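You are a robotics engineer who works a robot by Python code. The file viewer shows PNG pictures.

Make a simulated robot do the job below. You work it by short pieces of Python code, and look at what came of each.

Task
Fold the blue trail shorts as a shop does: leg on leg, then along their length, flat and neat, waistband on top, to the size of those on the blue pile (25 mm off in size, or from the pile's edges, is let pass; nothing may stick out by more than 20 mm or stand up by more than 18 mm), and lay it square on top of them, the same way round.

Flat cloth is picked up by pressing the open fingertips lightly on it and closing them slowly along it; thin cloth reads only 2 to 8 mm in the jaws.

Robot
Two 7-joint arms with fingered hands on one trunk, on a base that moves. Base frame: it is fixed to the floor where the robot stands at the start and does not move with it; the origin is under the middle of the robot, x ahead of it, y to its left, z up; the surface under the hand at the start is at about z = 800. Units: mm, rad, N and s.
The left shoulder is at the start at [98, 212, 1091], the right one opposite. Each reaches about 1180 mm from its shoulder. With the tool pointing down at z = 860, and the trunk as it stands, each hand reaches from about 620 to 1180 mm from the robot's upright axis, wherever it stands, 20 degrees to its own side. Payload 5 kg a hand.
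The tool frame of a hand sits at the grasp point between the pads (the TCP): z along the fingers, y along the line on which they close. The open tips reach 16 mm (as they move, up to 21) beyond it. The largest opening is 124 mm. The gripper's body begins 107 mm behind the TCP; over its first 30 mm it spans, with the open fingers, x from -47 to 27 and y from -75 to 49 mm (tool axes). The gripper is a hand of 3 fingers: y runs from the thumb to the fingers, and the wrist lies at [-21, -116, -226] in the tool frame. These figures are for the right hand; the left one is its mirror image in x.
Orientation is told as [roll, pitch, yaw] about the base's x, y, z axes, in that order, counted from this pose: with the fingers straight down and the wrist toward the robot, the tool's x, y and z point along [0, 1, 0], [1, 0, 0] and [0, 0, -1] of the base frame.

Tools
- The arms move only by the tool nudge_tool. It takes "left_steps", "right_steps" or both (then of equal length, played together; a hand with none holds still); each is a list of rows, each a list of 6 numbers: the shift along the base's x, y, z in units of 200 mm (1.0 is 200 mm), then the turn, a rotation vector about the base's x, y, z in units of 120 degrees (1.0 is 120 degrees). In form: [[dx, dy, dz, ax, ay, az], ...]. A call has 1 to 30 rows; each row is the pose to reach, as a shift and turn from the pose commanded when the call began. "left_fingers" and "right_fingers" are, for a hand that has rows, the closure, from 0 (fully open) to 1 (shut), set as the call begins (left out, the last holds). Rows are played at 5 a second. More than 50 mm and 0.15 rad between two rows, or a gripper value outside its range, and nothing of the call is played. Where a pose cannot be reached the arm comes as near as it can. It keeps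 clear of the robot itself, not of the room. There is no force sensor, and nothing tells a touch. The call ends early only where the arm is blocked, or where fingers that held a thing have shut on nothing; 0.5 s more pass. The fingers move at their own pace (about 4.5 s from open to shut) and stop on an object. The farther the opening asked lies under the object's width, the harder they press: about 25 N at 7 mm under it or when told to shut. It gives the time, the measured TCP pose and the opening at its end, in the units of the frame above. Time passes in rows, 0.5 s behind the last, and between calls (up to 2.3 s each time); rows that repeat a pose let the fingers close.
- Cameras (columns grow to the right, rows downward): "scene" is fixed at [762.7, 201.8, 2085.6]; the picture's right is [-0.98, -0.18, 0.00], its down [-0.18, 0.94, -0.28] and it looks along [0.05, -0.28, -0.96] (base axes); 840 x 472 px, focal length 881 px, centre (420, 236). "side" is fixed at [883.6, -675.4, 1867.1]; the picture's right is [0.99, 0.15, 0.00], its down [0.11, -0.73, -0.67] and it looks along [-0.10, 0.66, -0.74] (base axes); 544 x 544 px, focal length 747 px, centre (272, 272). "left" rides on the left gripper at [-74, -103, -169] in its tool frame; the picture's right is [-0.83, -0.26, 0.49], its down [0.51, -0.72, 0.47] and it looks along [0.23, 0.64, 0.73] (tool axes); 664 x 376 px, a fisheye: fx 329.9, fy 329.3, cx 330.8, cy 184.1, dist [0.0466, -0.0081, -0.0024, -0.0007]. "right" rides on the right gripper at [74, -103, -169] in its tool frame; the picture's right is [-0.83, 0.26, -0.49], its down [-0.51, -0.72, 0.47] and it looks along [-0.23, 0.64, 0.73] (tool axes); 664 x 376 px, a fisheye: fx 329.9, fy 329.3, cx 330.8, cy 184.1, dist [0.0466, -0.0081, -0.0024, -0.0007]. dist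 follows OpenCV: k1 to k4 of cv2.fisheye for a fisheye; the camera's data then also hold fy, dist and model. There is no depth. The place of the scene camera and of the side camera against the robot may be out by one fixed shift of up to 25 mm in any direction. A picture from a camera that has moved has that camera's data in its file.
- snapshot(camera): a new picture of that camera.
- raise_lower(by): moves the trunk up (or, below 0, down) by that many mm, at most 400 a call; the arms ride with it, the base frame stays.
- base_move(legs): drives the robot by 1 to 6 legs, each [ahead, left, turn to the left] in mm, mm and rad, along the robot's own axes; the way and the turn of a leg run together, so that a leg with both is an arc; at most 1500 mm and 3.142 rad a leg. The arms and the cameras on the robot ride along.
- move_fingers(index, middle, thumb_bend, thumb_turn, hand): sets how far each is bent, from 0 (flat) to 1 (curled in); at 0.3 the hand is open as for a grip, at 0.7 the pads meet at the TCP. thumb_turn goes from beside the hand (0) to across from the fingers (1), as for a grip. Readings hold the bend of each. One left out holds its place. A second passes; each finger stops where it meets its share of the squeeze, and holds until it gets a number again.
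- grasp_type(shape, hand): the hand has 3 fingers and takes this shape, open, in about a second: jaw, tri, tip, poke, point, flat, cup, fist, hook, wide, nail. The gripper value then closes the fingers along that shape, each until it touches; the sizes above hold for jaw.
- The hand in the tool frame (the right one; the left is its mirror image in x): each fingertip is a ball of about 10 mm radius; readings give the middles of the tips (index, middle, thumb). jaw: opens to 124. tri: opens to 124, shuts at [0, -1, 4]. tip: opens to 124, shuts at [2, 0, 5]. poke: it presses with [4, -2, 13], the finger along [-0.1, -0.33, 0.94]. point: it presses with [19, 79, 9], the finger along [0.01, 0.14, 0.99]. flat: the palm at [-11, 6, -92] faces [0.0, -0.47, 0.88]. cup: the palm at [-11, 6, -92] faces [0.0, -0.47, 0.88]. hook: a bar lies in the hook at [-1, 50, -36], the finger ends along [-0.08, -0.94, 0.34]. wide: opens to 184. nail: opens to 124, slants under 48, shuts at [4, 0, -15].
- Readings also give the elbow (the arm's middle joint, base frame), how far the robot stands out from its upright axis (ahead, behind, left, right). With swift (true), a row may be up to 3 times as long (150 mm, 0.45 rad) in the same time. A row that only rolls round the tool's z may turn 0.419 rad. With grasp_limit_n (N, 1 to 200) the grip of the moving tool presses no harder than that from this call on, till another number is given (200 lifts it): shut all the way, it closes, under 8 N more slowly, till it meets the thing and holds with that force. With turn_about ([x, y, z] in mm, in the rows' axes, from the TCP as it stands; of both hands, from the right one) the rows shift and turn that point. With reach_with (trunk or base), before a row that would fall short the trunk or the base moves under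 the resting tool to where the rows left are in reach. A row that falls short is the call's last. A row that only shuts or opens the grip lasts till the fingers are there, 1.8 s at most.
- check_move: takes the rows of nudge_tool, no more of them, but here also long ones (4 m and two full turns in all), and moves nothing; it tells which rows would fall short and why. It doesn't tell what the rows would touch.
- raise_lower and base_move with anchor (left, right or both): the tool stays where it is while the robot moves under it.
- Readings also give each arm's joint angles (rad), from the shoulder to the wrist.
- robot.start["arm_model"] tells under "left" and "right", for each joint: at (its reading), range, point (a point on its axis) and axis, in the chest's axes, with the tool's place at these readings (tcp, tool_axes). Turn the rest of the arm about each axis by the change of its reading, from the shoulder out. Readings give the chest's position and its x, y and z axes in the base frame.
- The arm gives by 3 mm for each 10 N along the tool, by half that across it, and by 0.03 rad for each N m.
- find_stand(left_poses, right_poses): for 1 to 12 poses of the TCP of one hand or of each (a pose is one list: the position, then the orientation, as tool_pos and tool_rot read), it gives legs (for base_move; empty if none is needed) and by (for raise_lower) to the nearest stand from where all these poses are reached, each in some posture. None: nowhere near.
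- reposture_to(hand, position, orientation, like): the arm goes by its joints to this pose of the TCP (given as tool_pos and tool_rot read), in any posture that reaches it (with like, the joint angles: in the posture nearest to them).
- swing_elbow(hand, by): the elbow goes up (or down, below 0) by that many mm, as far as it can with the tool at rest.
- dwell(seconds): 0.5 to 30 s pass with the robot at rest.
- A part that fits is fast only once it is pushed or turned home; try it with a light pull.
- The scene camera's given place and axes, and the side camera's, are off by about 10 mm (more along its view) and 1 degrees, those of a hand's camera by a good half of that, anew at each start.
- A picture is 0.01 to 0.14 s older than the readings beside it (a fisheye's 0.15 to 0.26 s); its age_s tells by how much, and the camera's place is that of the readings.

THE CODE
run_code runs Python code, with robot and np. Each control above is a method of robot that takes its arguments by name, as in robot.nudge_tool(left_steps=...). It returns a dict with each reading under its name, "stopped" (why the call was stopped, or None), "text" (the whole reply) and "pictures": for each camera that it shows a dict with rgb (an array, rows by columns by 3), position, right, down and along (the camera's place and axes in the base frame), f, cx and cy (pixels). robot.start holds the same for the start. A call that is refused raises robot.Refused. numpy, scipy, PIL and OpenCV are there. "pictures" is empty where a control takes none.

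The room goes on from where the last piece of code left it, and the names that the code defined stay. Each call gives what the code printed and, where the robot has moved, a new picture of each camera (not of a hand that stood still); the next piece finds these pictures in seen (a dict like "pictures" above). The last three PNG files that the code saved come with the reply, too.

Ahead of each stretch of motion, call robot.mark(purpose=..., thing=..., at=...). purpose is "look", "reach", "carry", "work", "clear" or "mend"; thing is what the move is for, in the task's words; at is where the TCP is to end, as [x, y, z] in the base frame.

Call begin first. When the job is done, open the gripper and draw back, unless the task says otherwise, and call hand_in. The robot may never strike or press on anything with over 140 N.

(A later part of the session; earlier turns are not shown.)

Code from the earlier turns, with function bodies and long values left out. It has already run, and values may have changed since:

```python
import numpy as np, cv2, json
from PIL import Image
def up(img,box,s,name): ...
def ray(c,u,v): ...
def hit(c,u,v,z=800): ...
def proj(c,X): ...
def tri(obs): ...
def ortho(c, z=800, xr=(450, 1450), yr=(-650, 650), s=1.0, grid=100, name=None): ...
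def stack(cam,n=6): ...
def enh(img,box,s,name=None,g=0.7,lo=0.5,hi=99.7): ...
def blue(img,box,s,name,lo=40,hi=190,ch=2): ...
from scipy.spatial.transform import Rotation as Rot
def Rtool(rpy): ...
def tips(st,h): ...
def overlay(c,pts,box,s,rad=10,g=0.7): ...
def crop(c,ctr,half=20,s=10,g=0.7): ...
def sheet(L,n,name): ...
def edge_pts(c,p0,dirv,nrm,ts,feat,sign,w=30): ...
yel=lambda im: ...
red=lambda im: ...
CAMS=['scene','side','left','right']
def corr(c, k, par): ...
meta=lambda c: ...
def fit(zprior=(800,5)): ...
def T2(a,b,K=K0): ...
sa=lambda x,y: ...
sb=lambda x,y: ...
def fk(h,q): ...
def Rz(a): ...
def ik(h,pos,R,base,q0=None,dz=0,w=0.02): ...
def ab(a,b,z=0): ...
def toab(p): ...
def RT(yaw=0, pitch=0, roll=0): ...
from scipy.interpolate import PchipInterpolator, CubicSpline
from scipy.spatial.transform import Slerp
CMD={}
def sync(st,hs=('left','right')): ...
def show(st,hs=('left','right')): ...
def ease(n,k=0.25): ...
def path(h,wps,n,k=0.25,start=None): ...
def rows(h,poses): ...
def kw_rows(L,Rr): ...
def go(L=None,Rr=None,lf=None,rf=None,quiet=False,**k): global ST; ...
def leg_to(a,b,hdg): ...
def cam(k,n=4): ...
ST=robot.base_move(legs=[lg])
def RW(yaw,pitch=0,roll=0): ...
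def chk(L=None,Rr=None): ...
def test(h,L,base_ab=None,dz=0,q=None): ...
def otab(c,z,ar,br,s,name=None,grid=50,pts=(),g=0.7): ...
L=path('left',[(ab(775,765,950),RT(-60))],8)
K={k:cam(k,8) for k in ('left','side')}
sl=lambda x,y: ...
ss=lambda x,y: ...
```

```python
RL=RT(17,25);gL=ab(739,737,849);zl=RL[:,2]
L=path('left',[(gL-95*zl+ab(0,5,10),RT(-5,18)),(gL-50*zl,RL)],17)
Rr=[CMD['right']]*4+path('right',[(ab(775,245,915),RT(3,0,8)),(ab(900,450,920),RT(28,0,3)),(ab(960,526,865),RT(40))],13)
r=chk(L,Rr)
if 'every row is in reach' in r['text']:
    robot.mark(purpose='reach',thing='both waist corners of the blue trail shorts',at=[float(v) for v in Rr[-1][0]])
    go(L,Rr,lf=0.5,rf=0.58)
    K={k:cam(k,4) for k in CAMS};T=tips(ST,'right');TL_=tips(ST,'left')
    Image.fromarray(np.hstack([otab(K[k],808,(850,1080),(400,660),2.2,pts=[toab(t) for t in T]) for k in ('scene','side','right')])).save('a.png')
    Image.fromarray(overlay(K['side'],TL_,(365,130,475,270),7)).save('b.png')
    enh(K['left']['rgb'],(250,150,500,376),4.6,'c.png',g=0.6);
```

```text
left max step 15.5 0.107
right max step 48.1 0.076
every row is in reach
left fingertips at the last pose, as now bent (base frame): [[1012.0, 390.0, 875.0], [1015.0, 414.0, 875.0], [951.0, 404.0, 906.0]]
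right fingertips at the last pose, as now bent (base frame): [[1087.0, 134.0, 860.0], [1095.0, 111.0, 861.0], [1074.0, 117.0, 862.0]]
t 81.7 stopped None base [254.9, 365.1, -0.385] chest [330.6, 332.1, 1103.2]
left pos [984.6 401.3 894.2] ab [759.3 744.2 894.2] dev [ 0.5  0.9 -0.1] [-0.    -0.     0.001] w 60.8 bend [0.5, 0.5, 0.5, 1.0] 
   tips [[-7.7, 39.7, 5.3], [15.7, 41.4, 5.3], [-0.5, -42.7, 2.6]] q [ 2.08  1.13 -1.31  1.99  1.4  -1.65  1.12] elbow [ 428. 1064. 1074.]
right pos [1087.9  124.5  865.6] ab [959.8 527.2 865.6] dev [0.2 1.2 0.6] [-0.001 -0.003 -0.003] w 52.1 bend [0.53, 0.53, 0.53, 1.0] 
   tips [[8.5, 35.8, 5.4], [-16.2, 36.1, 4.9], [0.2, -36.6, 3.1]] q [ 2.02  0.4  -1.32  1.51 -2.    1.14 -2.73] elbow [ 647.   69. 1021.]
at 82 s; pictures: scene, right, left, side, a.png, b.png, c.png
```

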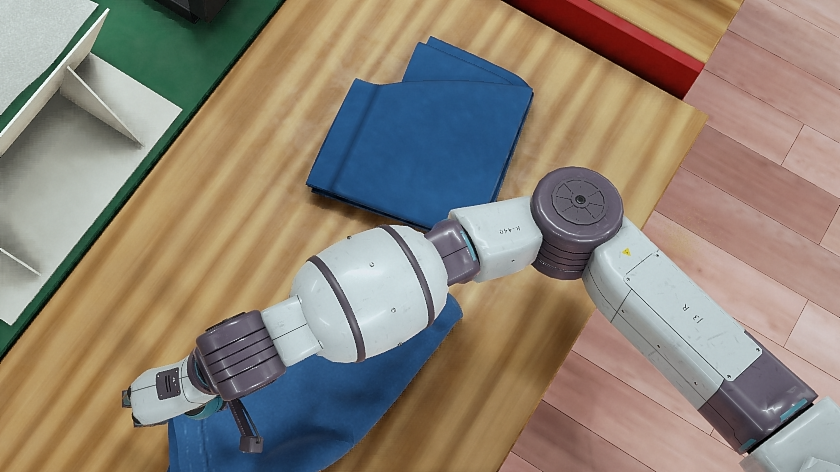

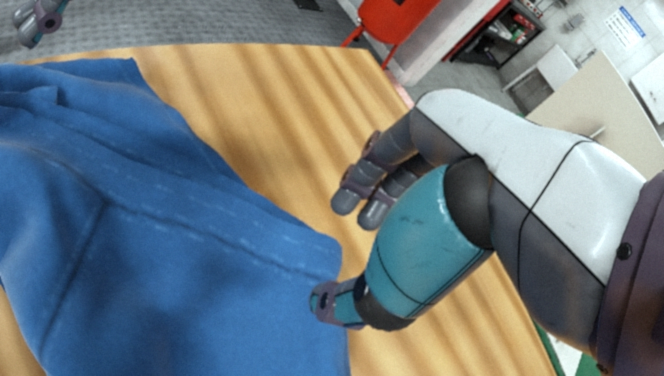

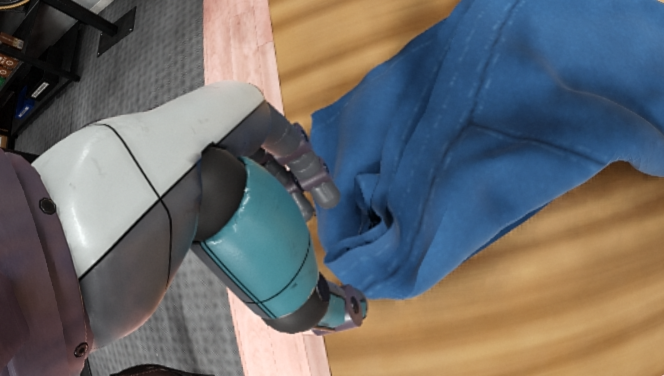

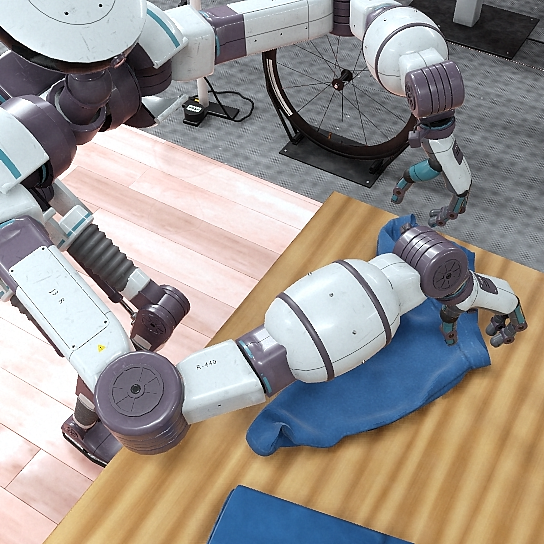

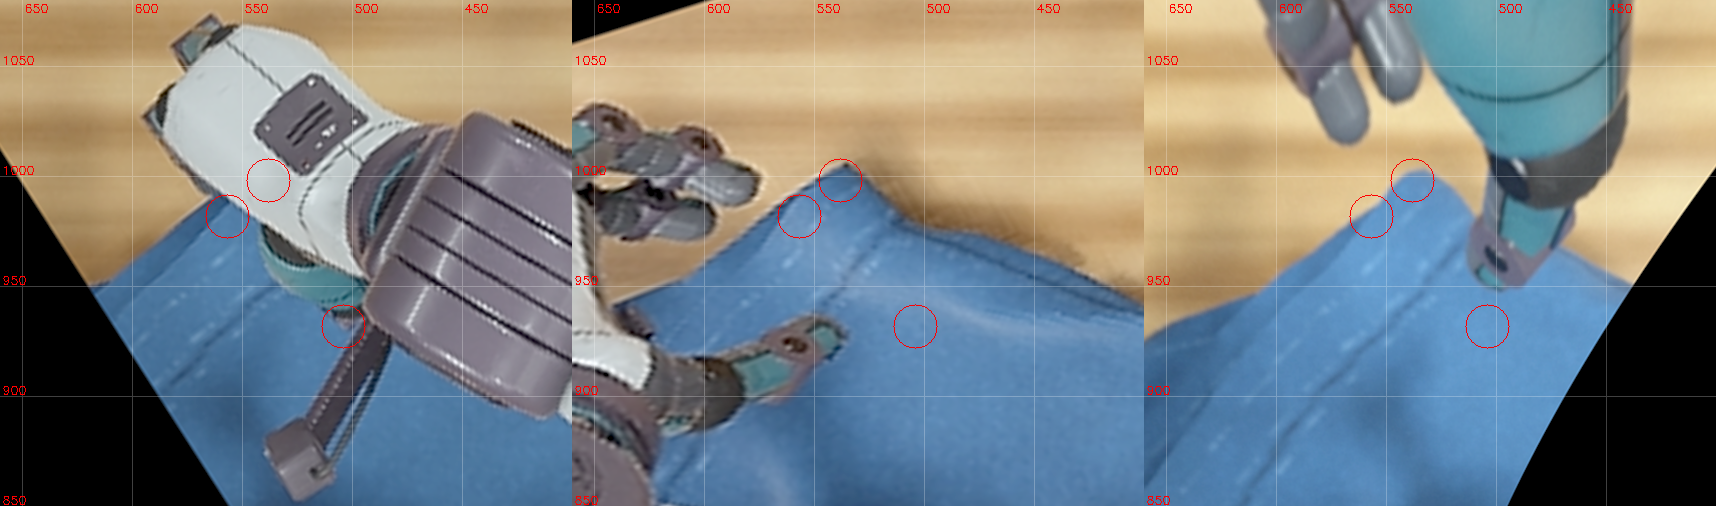

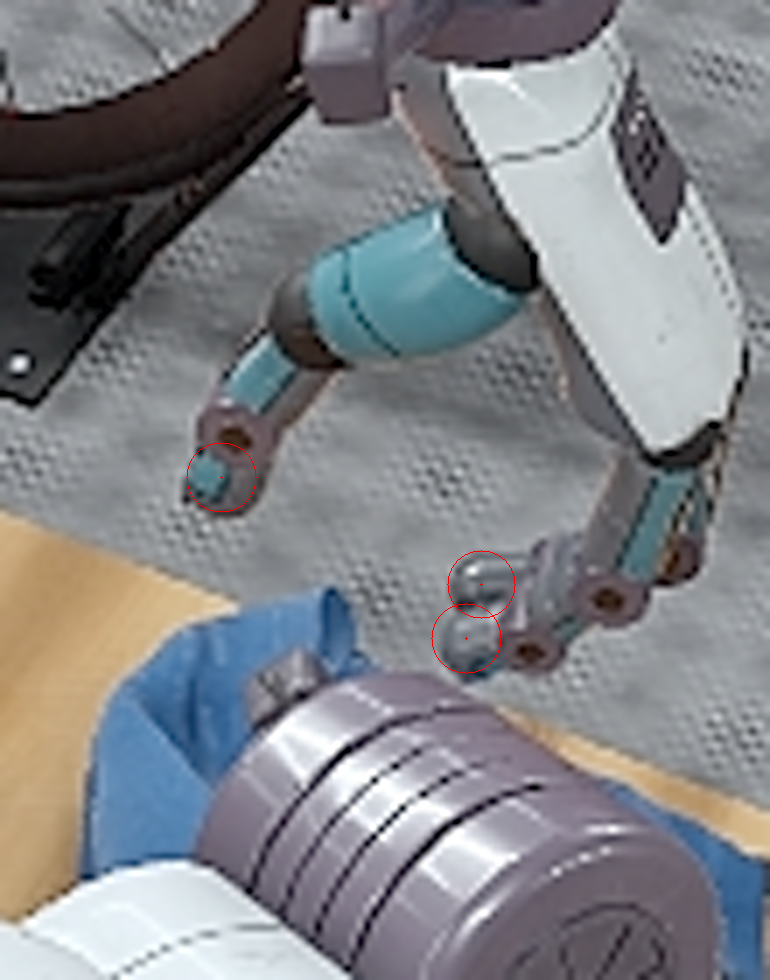

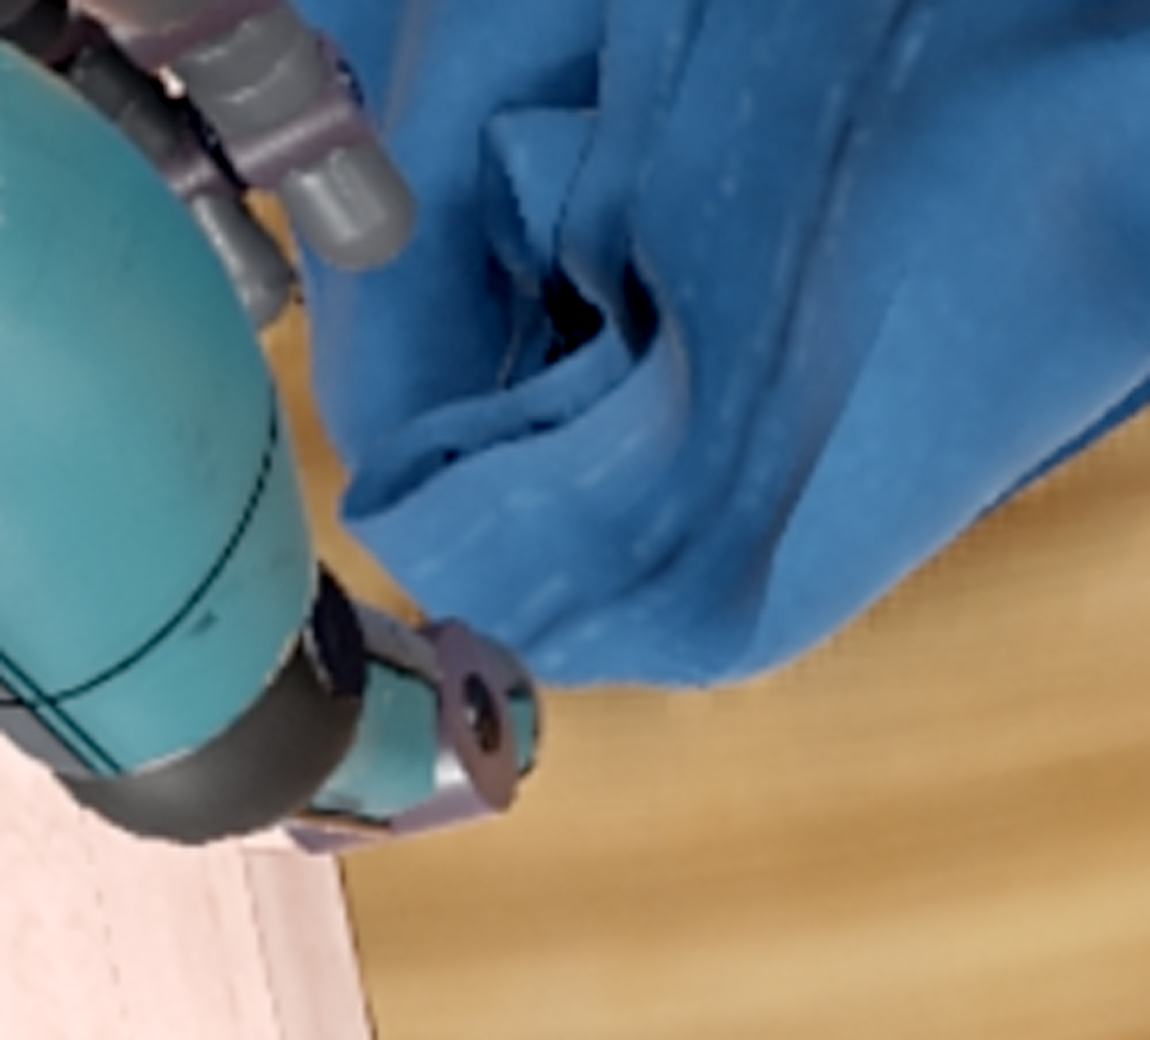

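```python
gR=ab(956,524,813.5)
L=path('left',[(gL+ab(0,-1,0),RL)],6);Rr=path('right',[(gR,RT(40))],6)
robot.mark(purpose='reach',thing='both waist corners of the blue trail shorts',at=[float(v) for v in gR])
go(L,Rr)
K={k:cam(k,3) for k in ('left','right','side')}
enh(K['left']['rgb'],(250,150,500,376),4,'a.png',g=0.6);
enh(K['right']['rgb'],(200,130,450,356),4,'b.png',g=0.6);
```

```text
t 83.3 stopped None base [254.9, 365.1, -0.385] chest [330.5, 332.2, 1103.2]
left pos [963.  401.8 848.9] ab [739.2 736.5 848.9] dev [ 0.3  0.4 -0.1] [-0.    -0.001 -0.001] w 60.8 bend [0.5, 0.5, 0.5, 1.0] 
   tips [[-7.7, 39.7, 5.3], [15.7, 41.4, 5.3], [-0.5, -42.7, 2.6]] q [ 2.01  1.16 -1.32  2.05  1.35 -1.59  1.16] elbow [ 416. 1070. 1059.]
right pos [1083.4  123.9  814.2] ab [955.8 524.9 814.2] dev [0.2 0.9 0.7] [-0.002 -0.005 -0.003] w 52.1 bend [0.53, 0.53, 0.53, 1.0] 
   tips [[8.5, 35.8, 5.4], [-16.2, 36.1, 4.9], [0.2, -36.6, 3.1]] q [ 1.96  0.41 -1.35  1.52 -2.05  1.09 -2.71] elbow [640.  64. 995.]
at 84 s; pictures: scene, right, left, side, a.png, b.png
```

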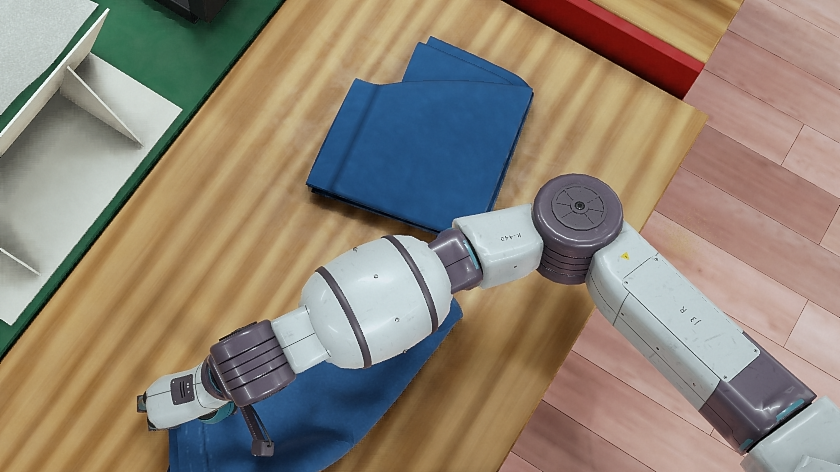

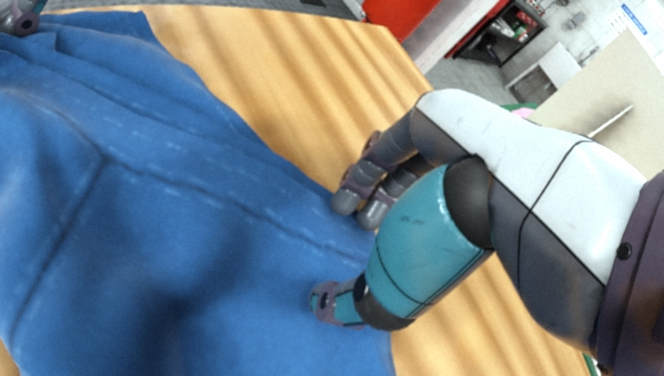

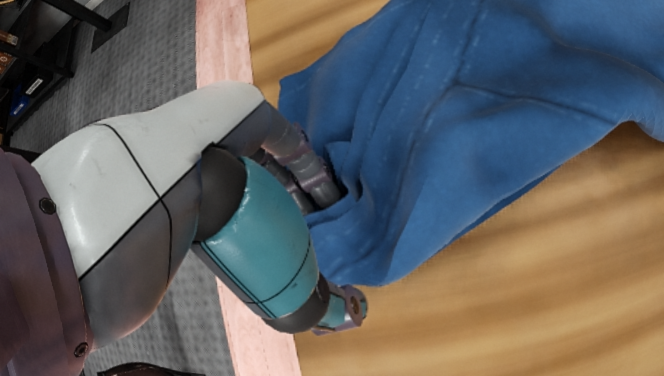

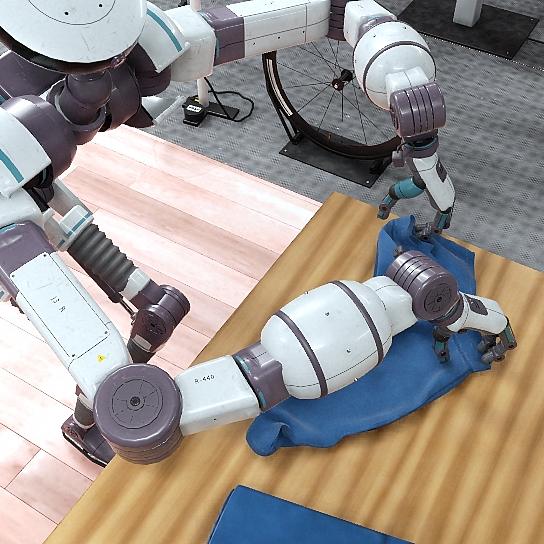

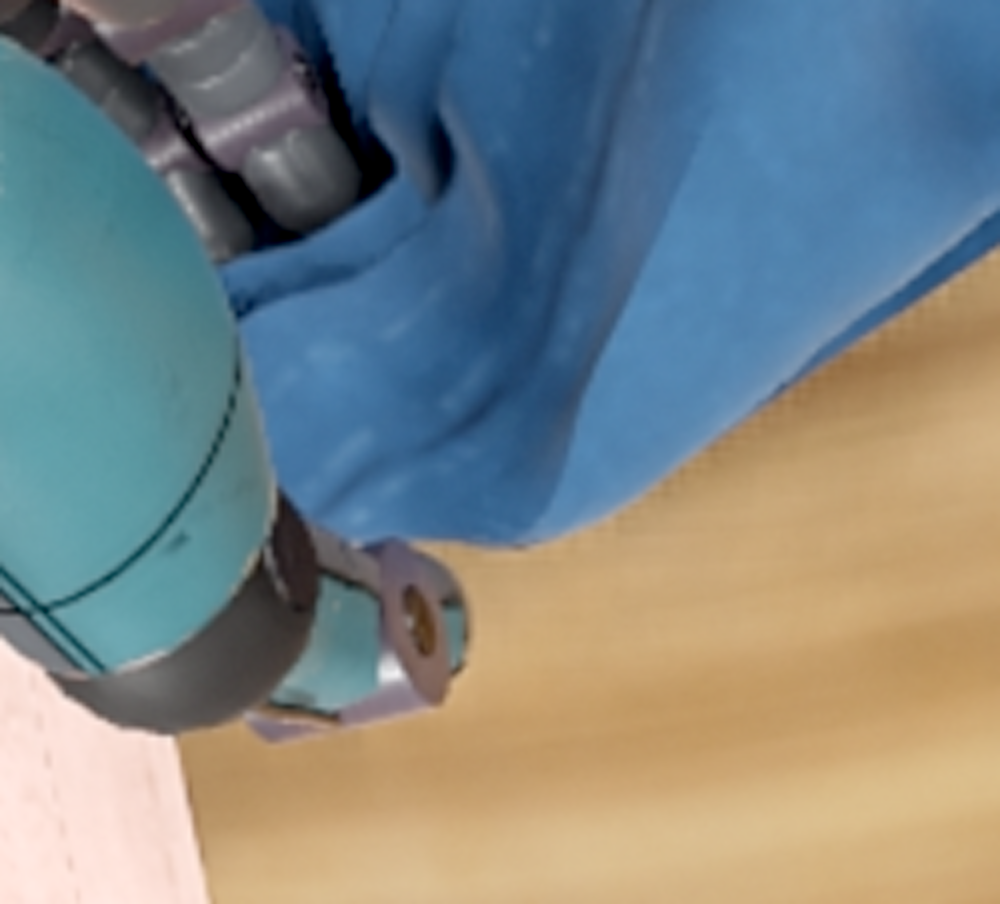

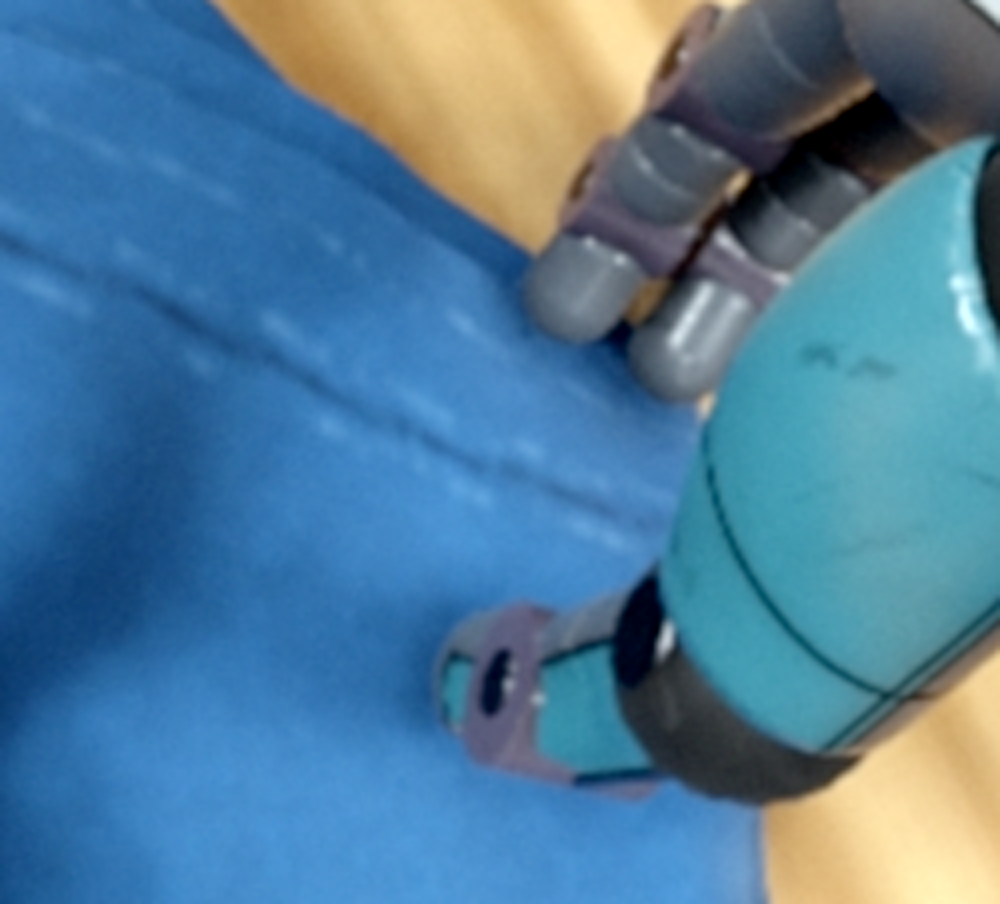

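```python
go([CMD['left']]*12,[(ab(956,524,810.5),RT(40))]*12,lf=1.0,rf=1.0)
K={k:cam(k,3) for k in ('left','right')}
enh(K['left']['rgb'],(250,150,500,376),4,'a.png',g=0.6);
enh(K['right']['rgb'],(200,130,450,356),4,'b.png',g=0.6);
```

```text
t 86.4 stopped None base [254.9, 365.1, -0.385] chest [330.1, 332.0, 1103.2]
left pos [962.8 401.6 849.3] ab [739.  736.3 849.3] dev [0.1 0.2 0.3] [-0.    -0.001 -0.001] w 0.0 bend [0.7, 0.71, 0.7, 1.0] 
   tips [[-8.6, 6.0, 6.3], [16.1, 2.9, 6.4], [0.2, -14.6, 4.9]] q [ 2.01  1.16 -1.32  2.05  1.35 -1.59  1.16] elbow [ 416. 1070. 1059.]
right pos [1083.2  123.8  813.3] ab [955.7 524.7 813.3] dev [-0.   0.8  2.8] [-0.003 -0.003 -0.004] w 0.0 bend [0.7, 0.71, 0.67, 1.0] 
   tips [[11.1, 4.4, 5.1], [-14.8, 4.2, 4.7], [0.7, -15.2, 4.3]] q [ 1.96  0.41 -1.35  1.52 -2.05  1.09 -2.71] elbow [640.  64. 995.]
at 87 s; pictures: scene, right, left, side, a.png, b.png
```

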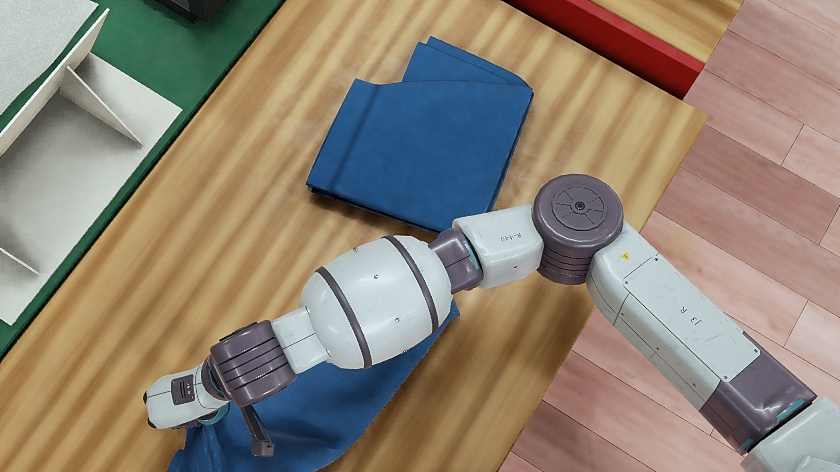

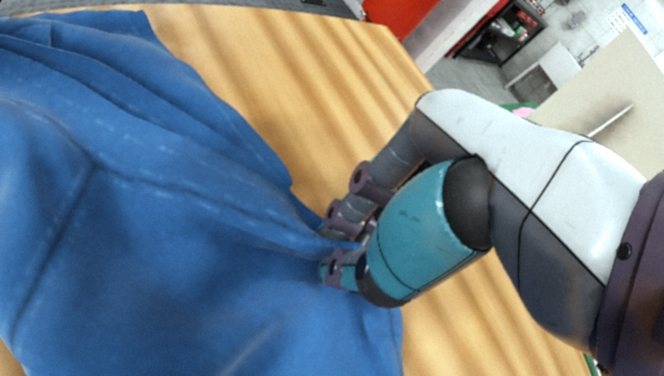

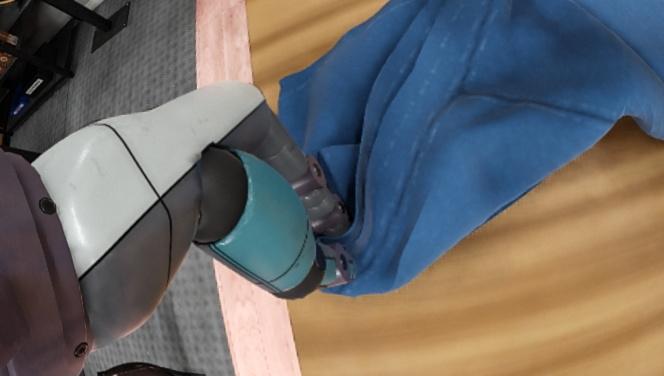

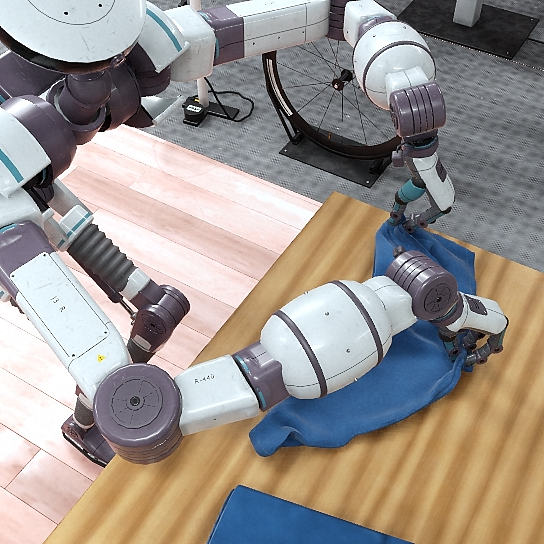

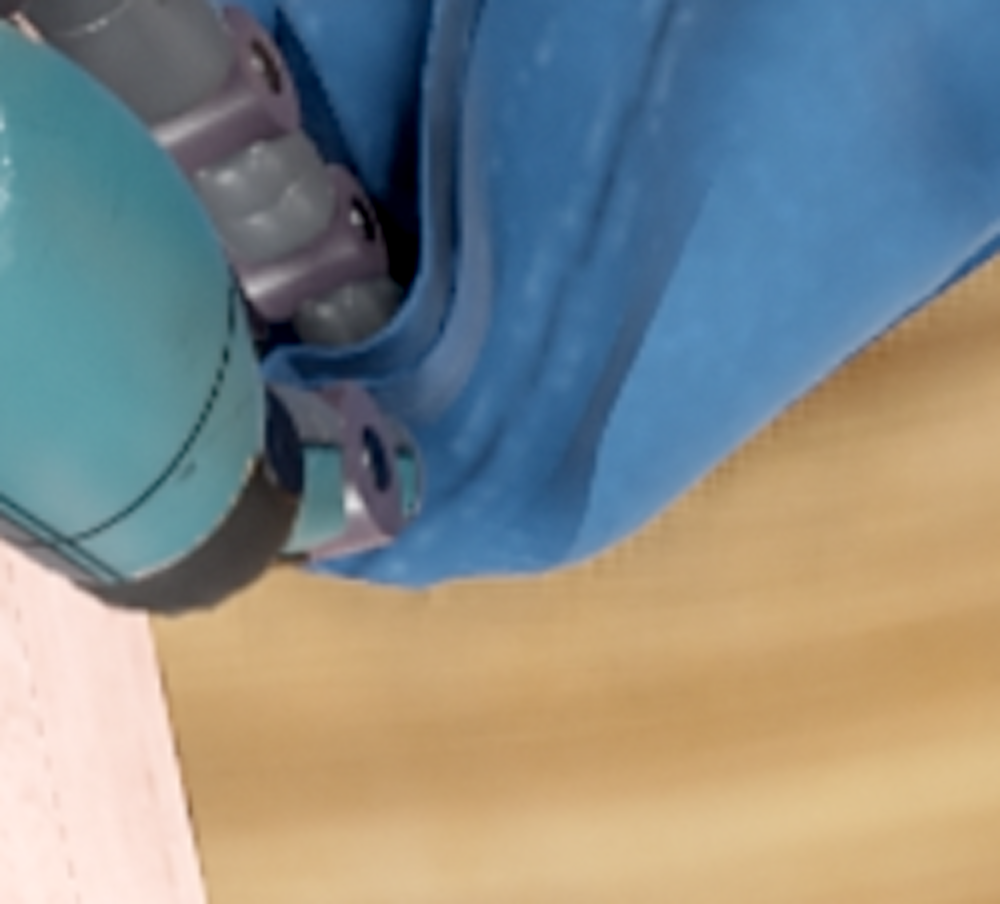

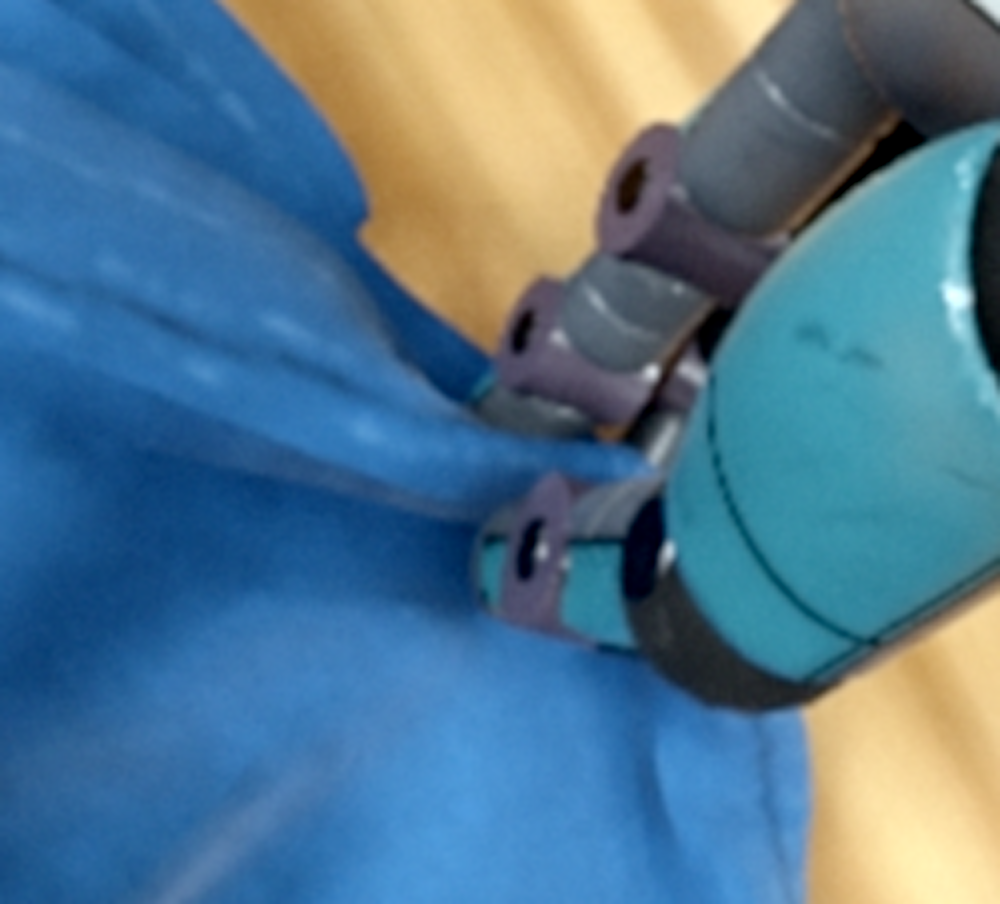

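```python
def pair(wps,n,k=0.25):
    # wps: list of (centre(a,b,z), line_yaw_deg, half width, dz(left-right)/2, RL, RR); straight interpolation of centre / yaw / width
    pL,pR=toab(CMD['left'][0]),toab(CMD['right'][0]);d=pL-pR
    p0=np.concatenate([(pL+pR)/2,[np.degrees(np.arctan2(-d[0],d[1])),np.hypot(d[0],d[1])/2,d[2]/2]])
    X=np.array([p0]+[np.concatenate([w[0],w[1:4]]) for w in wps])
    RLs=[CMD['left'][1]]+[w[4] for w in wps];RRs=[CMD['right'][1]]+[w[5] for w in wps]
    def pos(x):
        e=np.array([-np.sin(np.radians(x[3]))*x[4],np.cos(np.radians(x[3]))*x[4],x[5]]);return x[:3]+e,x[:3]-e
    dd=[max(max(np.linalg.norm(a-b) for a,b in zip(pos(X[i]),pos(X[i+1]))),330*max(Rot.from_matrix(Q[i+1]@Q[i].T).magnitude() for Q in (RLs,RRs)),1e-3) for i in range(len(wps))]
    u=np.concatenate([[0],np.cumsum(dd)]);u/=u[-1];s=np.clip(ease(n,k),0,1)
    Xs=PchipInterpolator(u,X)(s)
    rl=Slerp(u,Rot.from_matrix(np.array(RLs)))(s).as_matrix();rr=Slerp(u,Rot.from_matrix(np.array(RRs)))(s).as_matrix()
    return [(ab(*pos(x)[0]),r) for x,r in zip(Xs,rl)],[(ab(*pos(x)[1]),r) for x,r in zip(Xs,rr)]
L,Rr=pair([((850,615,900),42,152,10,RT(17,18),RT(36)),((830,530,1130),18,157,0,RT(8,-5,-5),RT(15,-8,5)),((790,480,1380),0,160,0,RT(0,-25,-8),RT(0,-25,8))],22)
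r=chk(L,Rr)
if 'every row is in reach' in r['text']:
    robot.mark(purpose='work',thing='blue trail shorts, hung by the waistband',at=[float(v) for v in Rr[-1][0]])
    go(L,Rr)
```

```text
left max step 34.7 0.058
right max step 38.2 0.053
every row is in reach
left fingertips at the last pose, as now bent (base frame): [[975.0, 282.0, 1378.0], [982.0, 308.0, 1374.0], [963.0, 297.0, 1370.0]]
right fingertips at the last pose, as now bent (base frame): [[861.0, 6.0, 1378.0], [853.0, -18.0, 1376.0], [841.0, 3.0, 1370.0]]
t 91.8 stopped None base [255.0, 365.1, -0.385] chest [331.0, 332.0, 1103.3]
left pos [ 974.4  292.8 1379.6] ab [ 791.   640.  1379.6] dev [ 0.9 -0.4 -0.4] [0.    0.004 0.006] w 0.0 bend [0.7, 0.72, 0.7, 1.0] 
   tips [[-10.0, 5.1, 6.1], [16.9, -0.2, 3.7], [-1.3, -13.0, 3.4]] q [ 2.6   0.9  -1.    1.9   1.26 -1.61  0.95] elbow [ 483. 1001. 1234.]
right pos [ 853.2   -2.2 1379.1] ab [ 790.5  321.  1379.1] dev [ 0.9  0.8 -0.9] [ 0.002  0.002 -0.002] w 0.0 bend [0.7, 0.71, 0.68, 1.0] 
   tips [[9.2, 5.0, 5.5], [-14.6, 5.4, 3.7], [-1.5, -15.1, 4.1]] q [ 2.59  0.73 -0.99  1.91 -1.97  1.7  -2.07] elbow [ 539.  -74. 1254.]
at 92 s; pictures: scene, right, left, side
```

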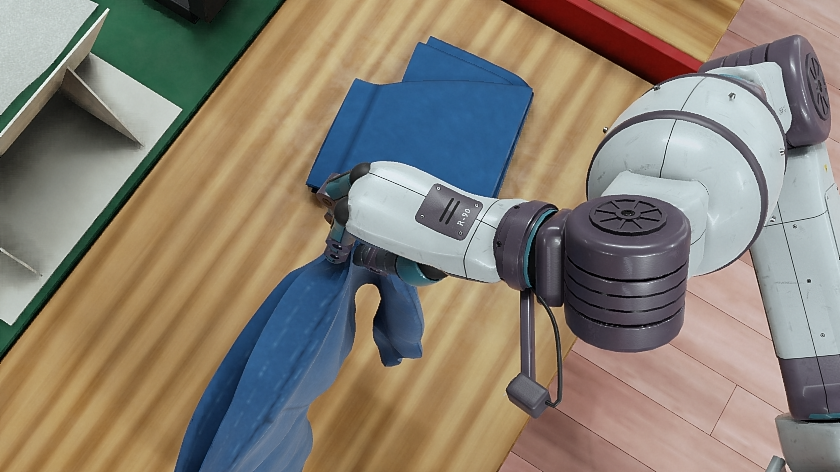

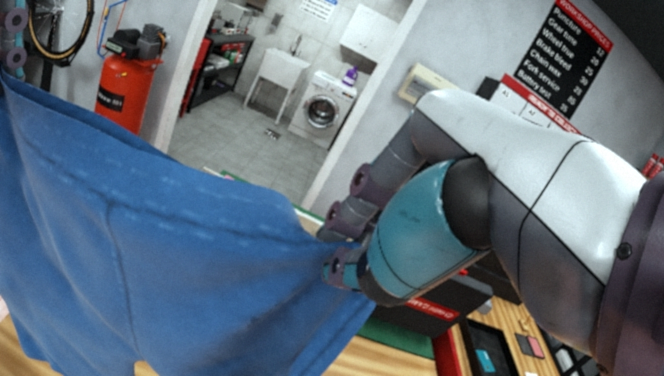

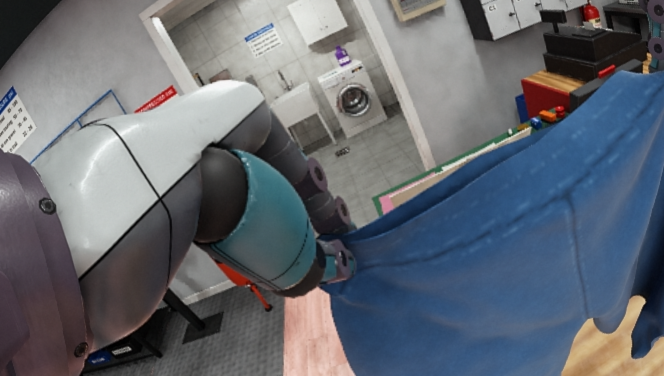

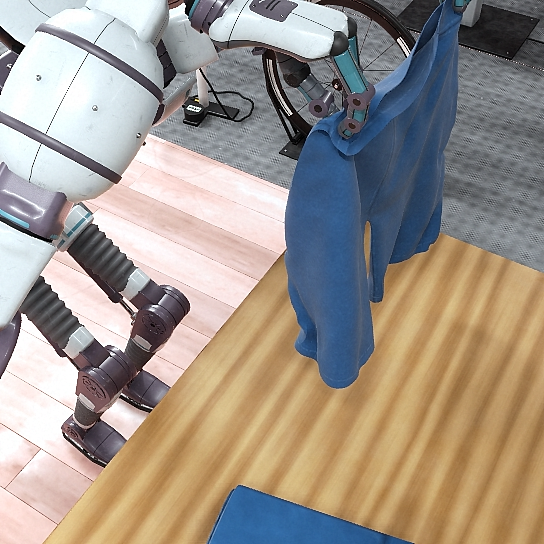

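```python
K={k:cam(k,1) for k in CAMS}
enh(K['side']['rgb'],(270,0,480,400),3.2,'a.png',g=0.6);
enh(K['scene']['rgb'],(160,230,450,472),4.2,'b.png',g=0.6);
Image.fromarray(np.vstack([enh(K['left']['rgb'],(300,50,664,376),2.2,g=0.6)[:, :800],enh(K['right']['rgb'],(0,50,400,376),2.0,g=0.6)[:, :800]])).save('c.png')
```

```text
at 94 s; pictures: a.png, b.png, c.png
```

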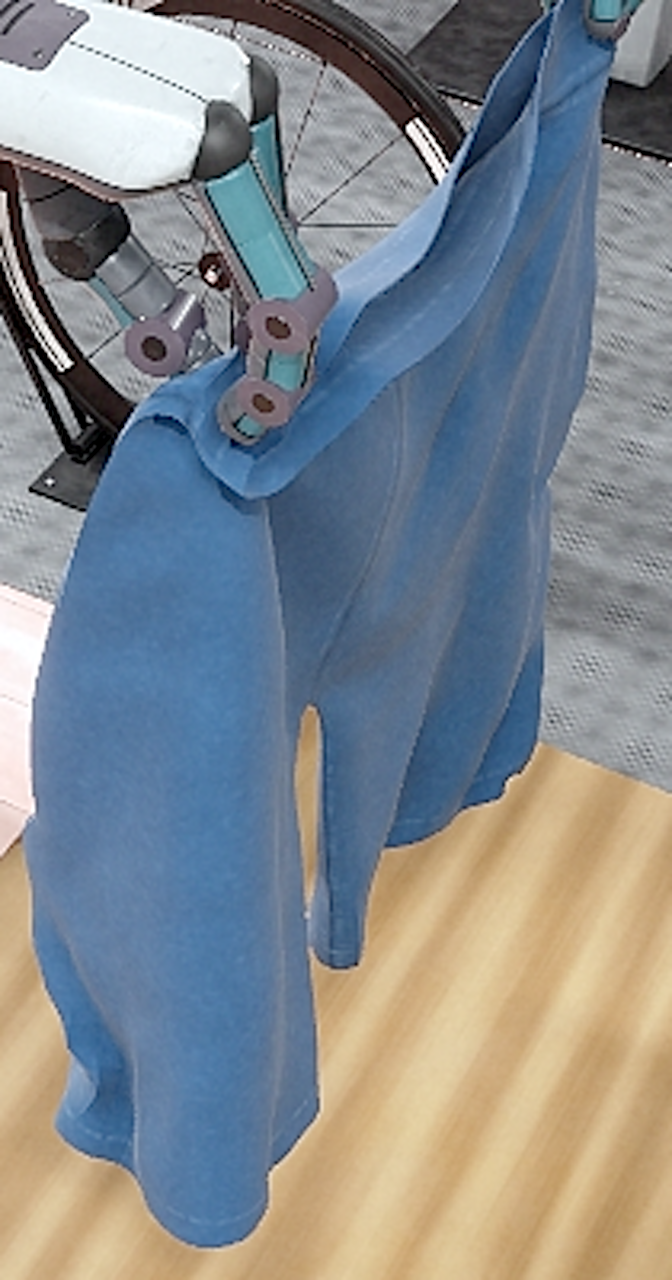

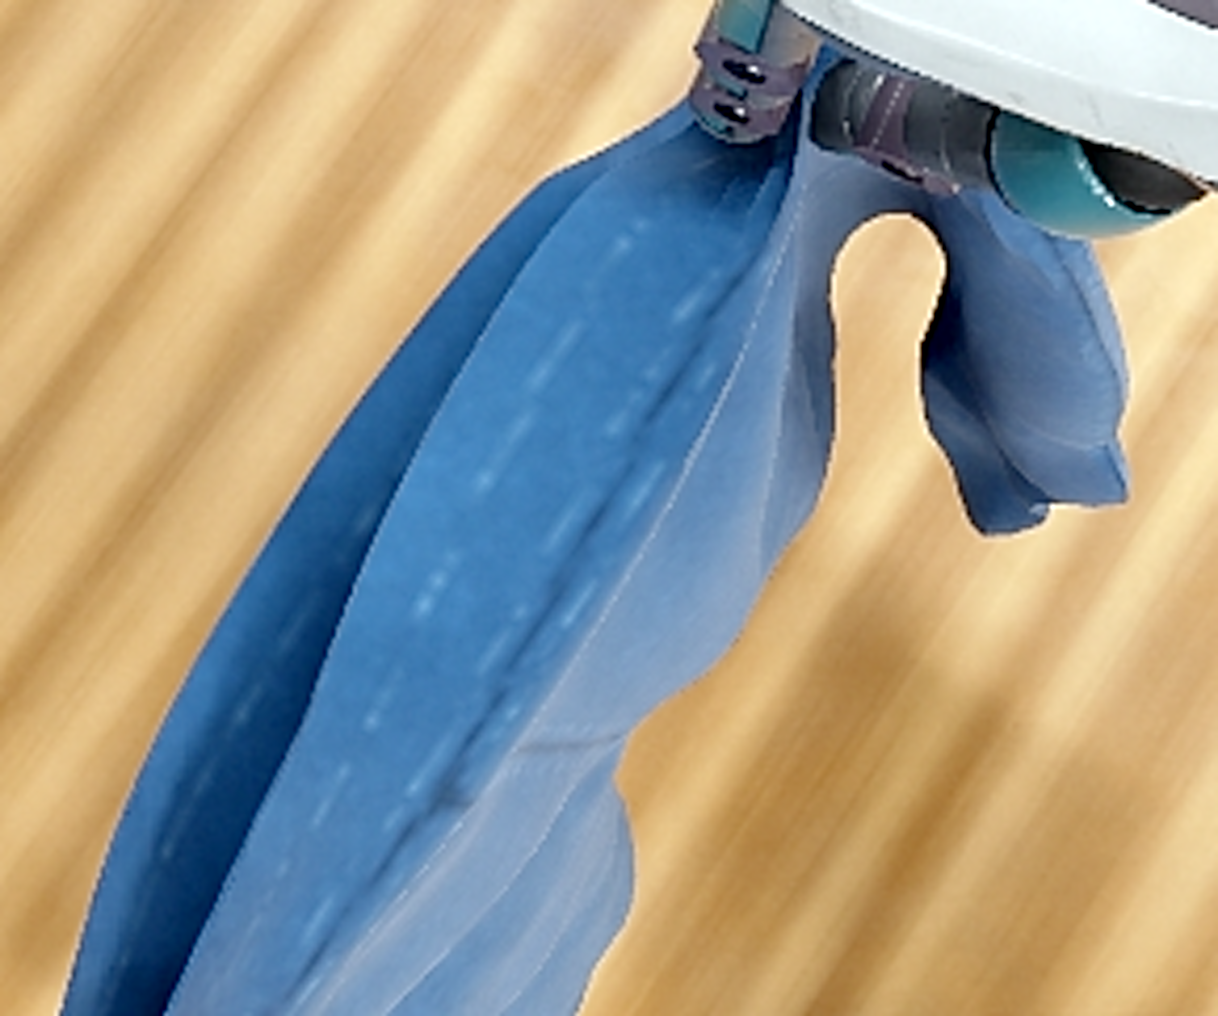

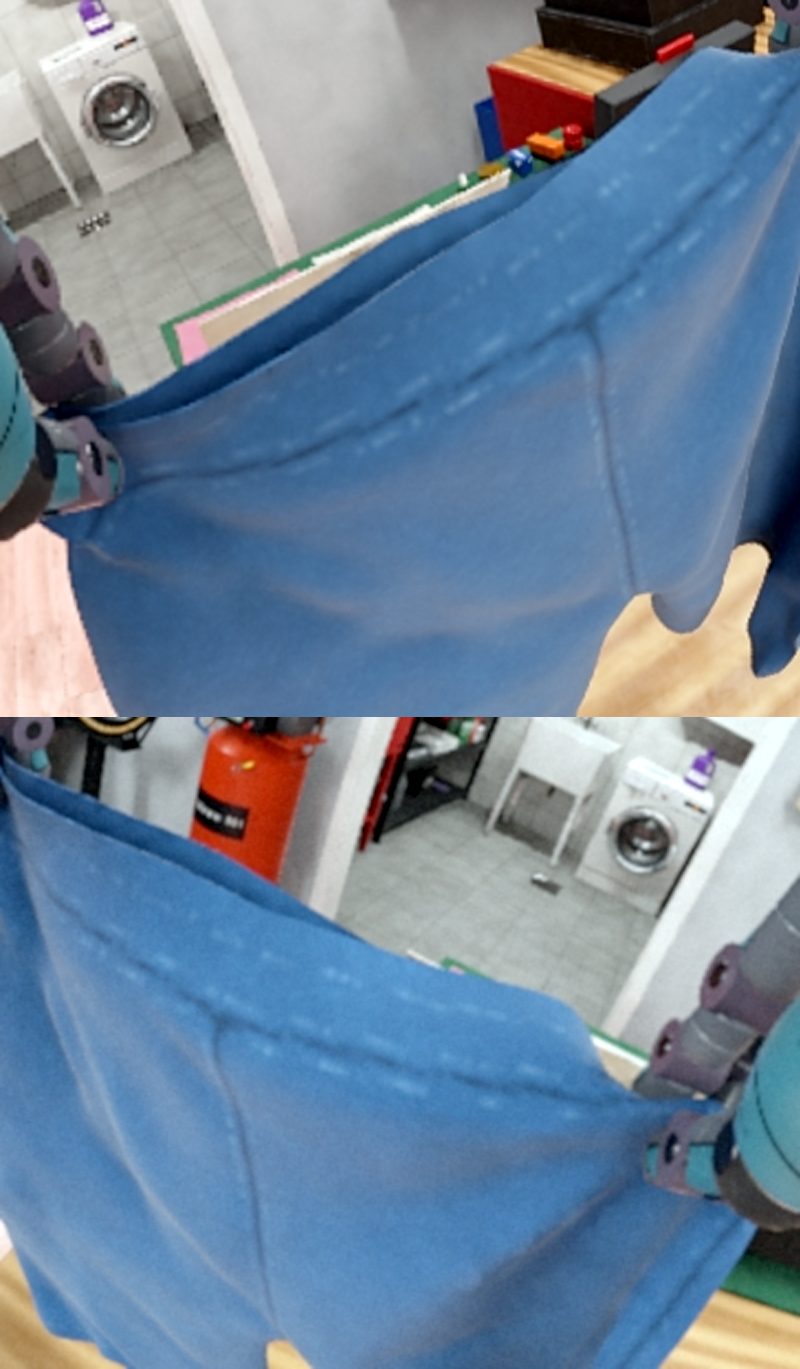

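```python
L,Rr=pair([((720,440,1365),0,150,56,RT(0,-32,5),RT(25,-25,0))],14,k=0.45)
r=chk(L,Rr)
if 'every row is in reach' in r['text']:
    robot.mark(purpose='work',thing='blue trail shorts, laid flat',at=[float(v) for v in Rr[-1][0]])
    go(L,Rr)
    K={k:cam(k,1) for k in CAMS}
    enh(K['side']['rgb'],(220,0,460,420),3,'a.png',g=0.6);
```

```text
left max step 11.5 0.031
right max step 12.5 0.048
every row is in reach
left fingertips at the last pose, as now bent (base frame): [[894.0, 262.0, 1418.0], [898.0, 289.0, 1419.0], [882.0, 277.0, 1411.0]]
right fingertips at the last pose, as now bent (base frame): [[782.0, 7.0, 1306.0], [783.0, -18.0, 1308.0], [764.0, -6.0, 1299.0]]
t 100.0 stopped None base [255.0, 365.1, -0.385] chest [331.2, 332.2, 1102.4]
left pos [ 890.1  273.6 1420.4] ab [ 720.2  590.3 1420.4] dev [ 0.3  0.2 -0.6] [-0.001  0.004 -0.004] w 0.0 bend [0.7, 0.72, 0.7, 1.0] 
   tips [[-10.6, 4.3, 5.5], [16.9, -0.2, 3.7], [-1.3, -13.0, 3.4]] q [ 2.77  0.78 -1.06  2.01  1.16 -1.84  1.01] elbow [ 490.  959. 1302.]
right pos [ 777.2   -3.  1308.8] ab [ 720.5  291.5 1308.8] dev [ 1.   1.2 -0.2] [ 0.002 -0.002 -0.002] w 0.0 bend [0.69, 0.71, 0.68, 1.0] 
   tips [[9.2, 5.0, 5.5], [-14.6, 5.4, 3.7], [-1.0, -15.0, 3.5]] q [ 2.43  0.94 -0.85  2.12 -1.74  1.49 -2.37] elbow [ 488. -149. 1182.]
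at 100 s; pictures: scene, right, left, side, a.png
```

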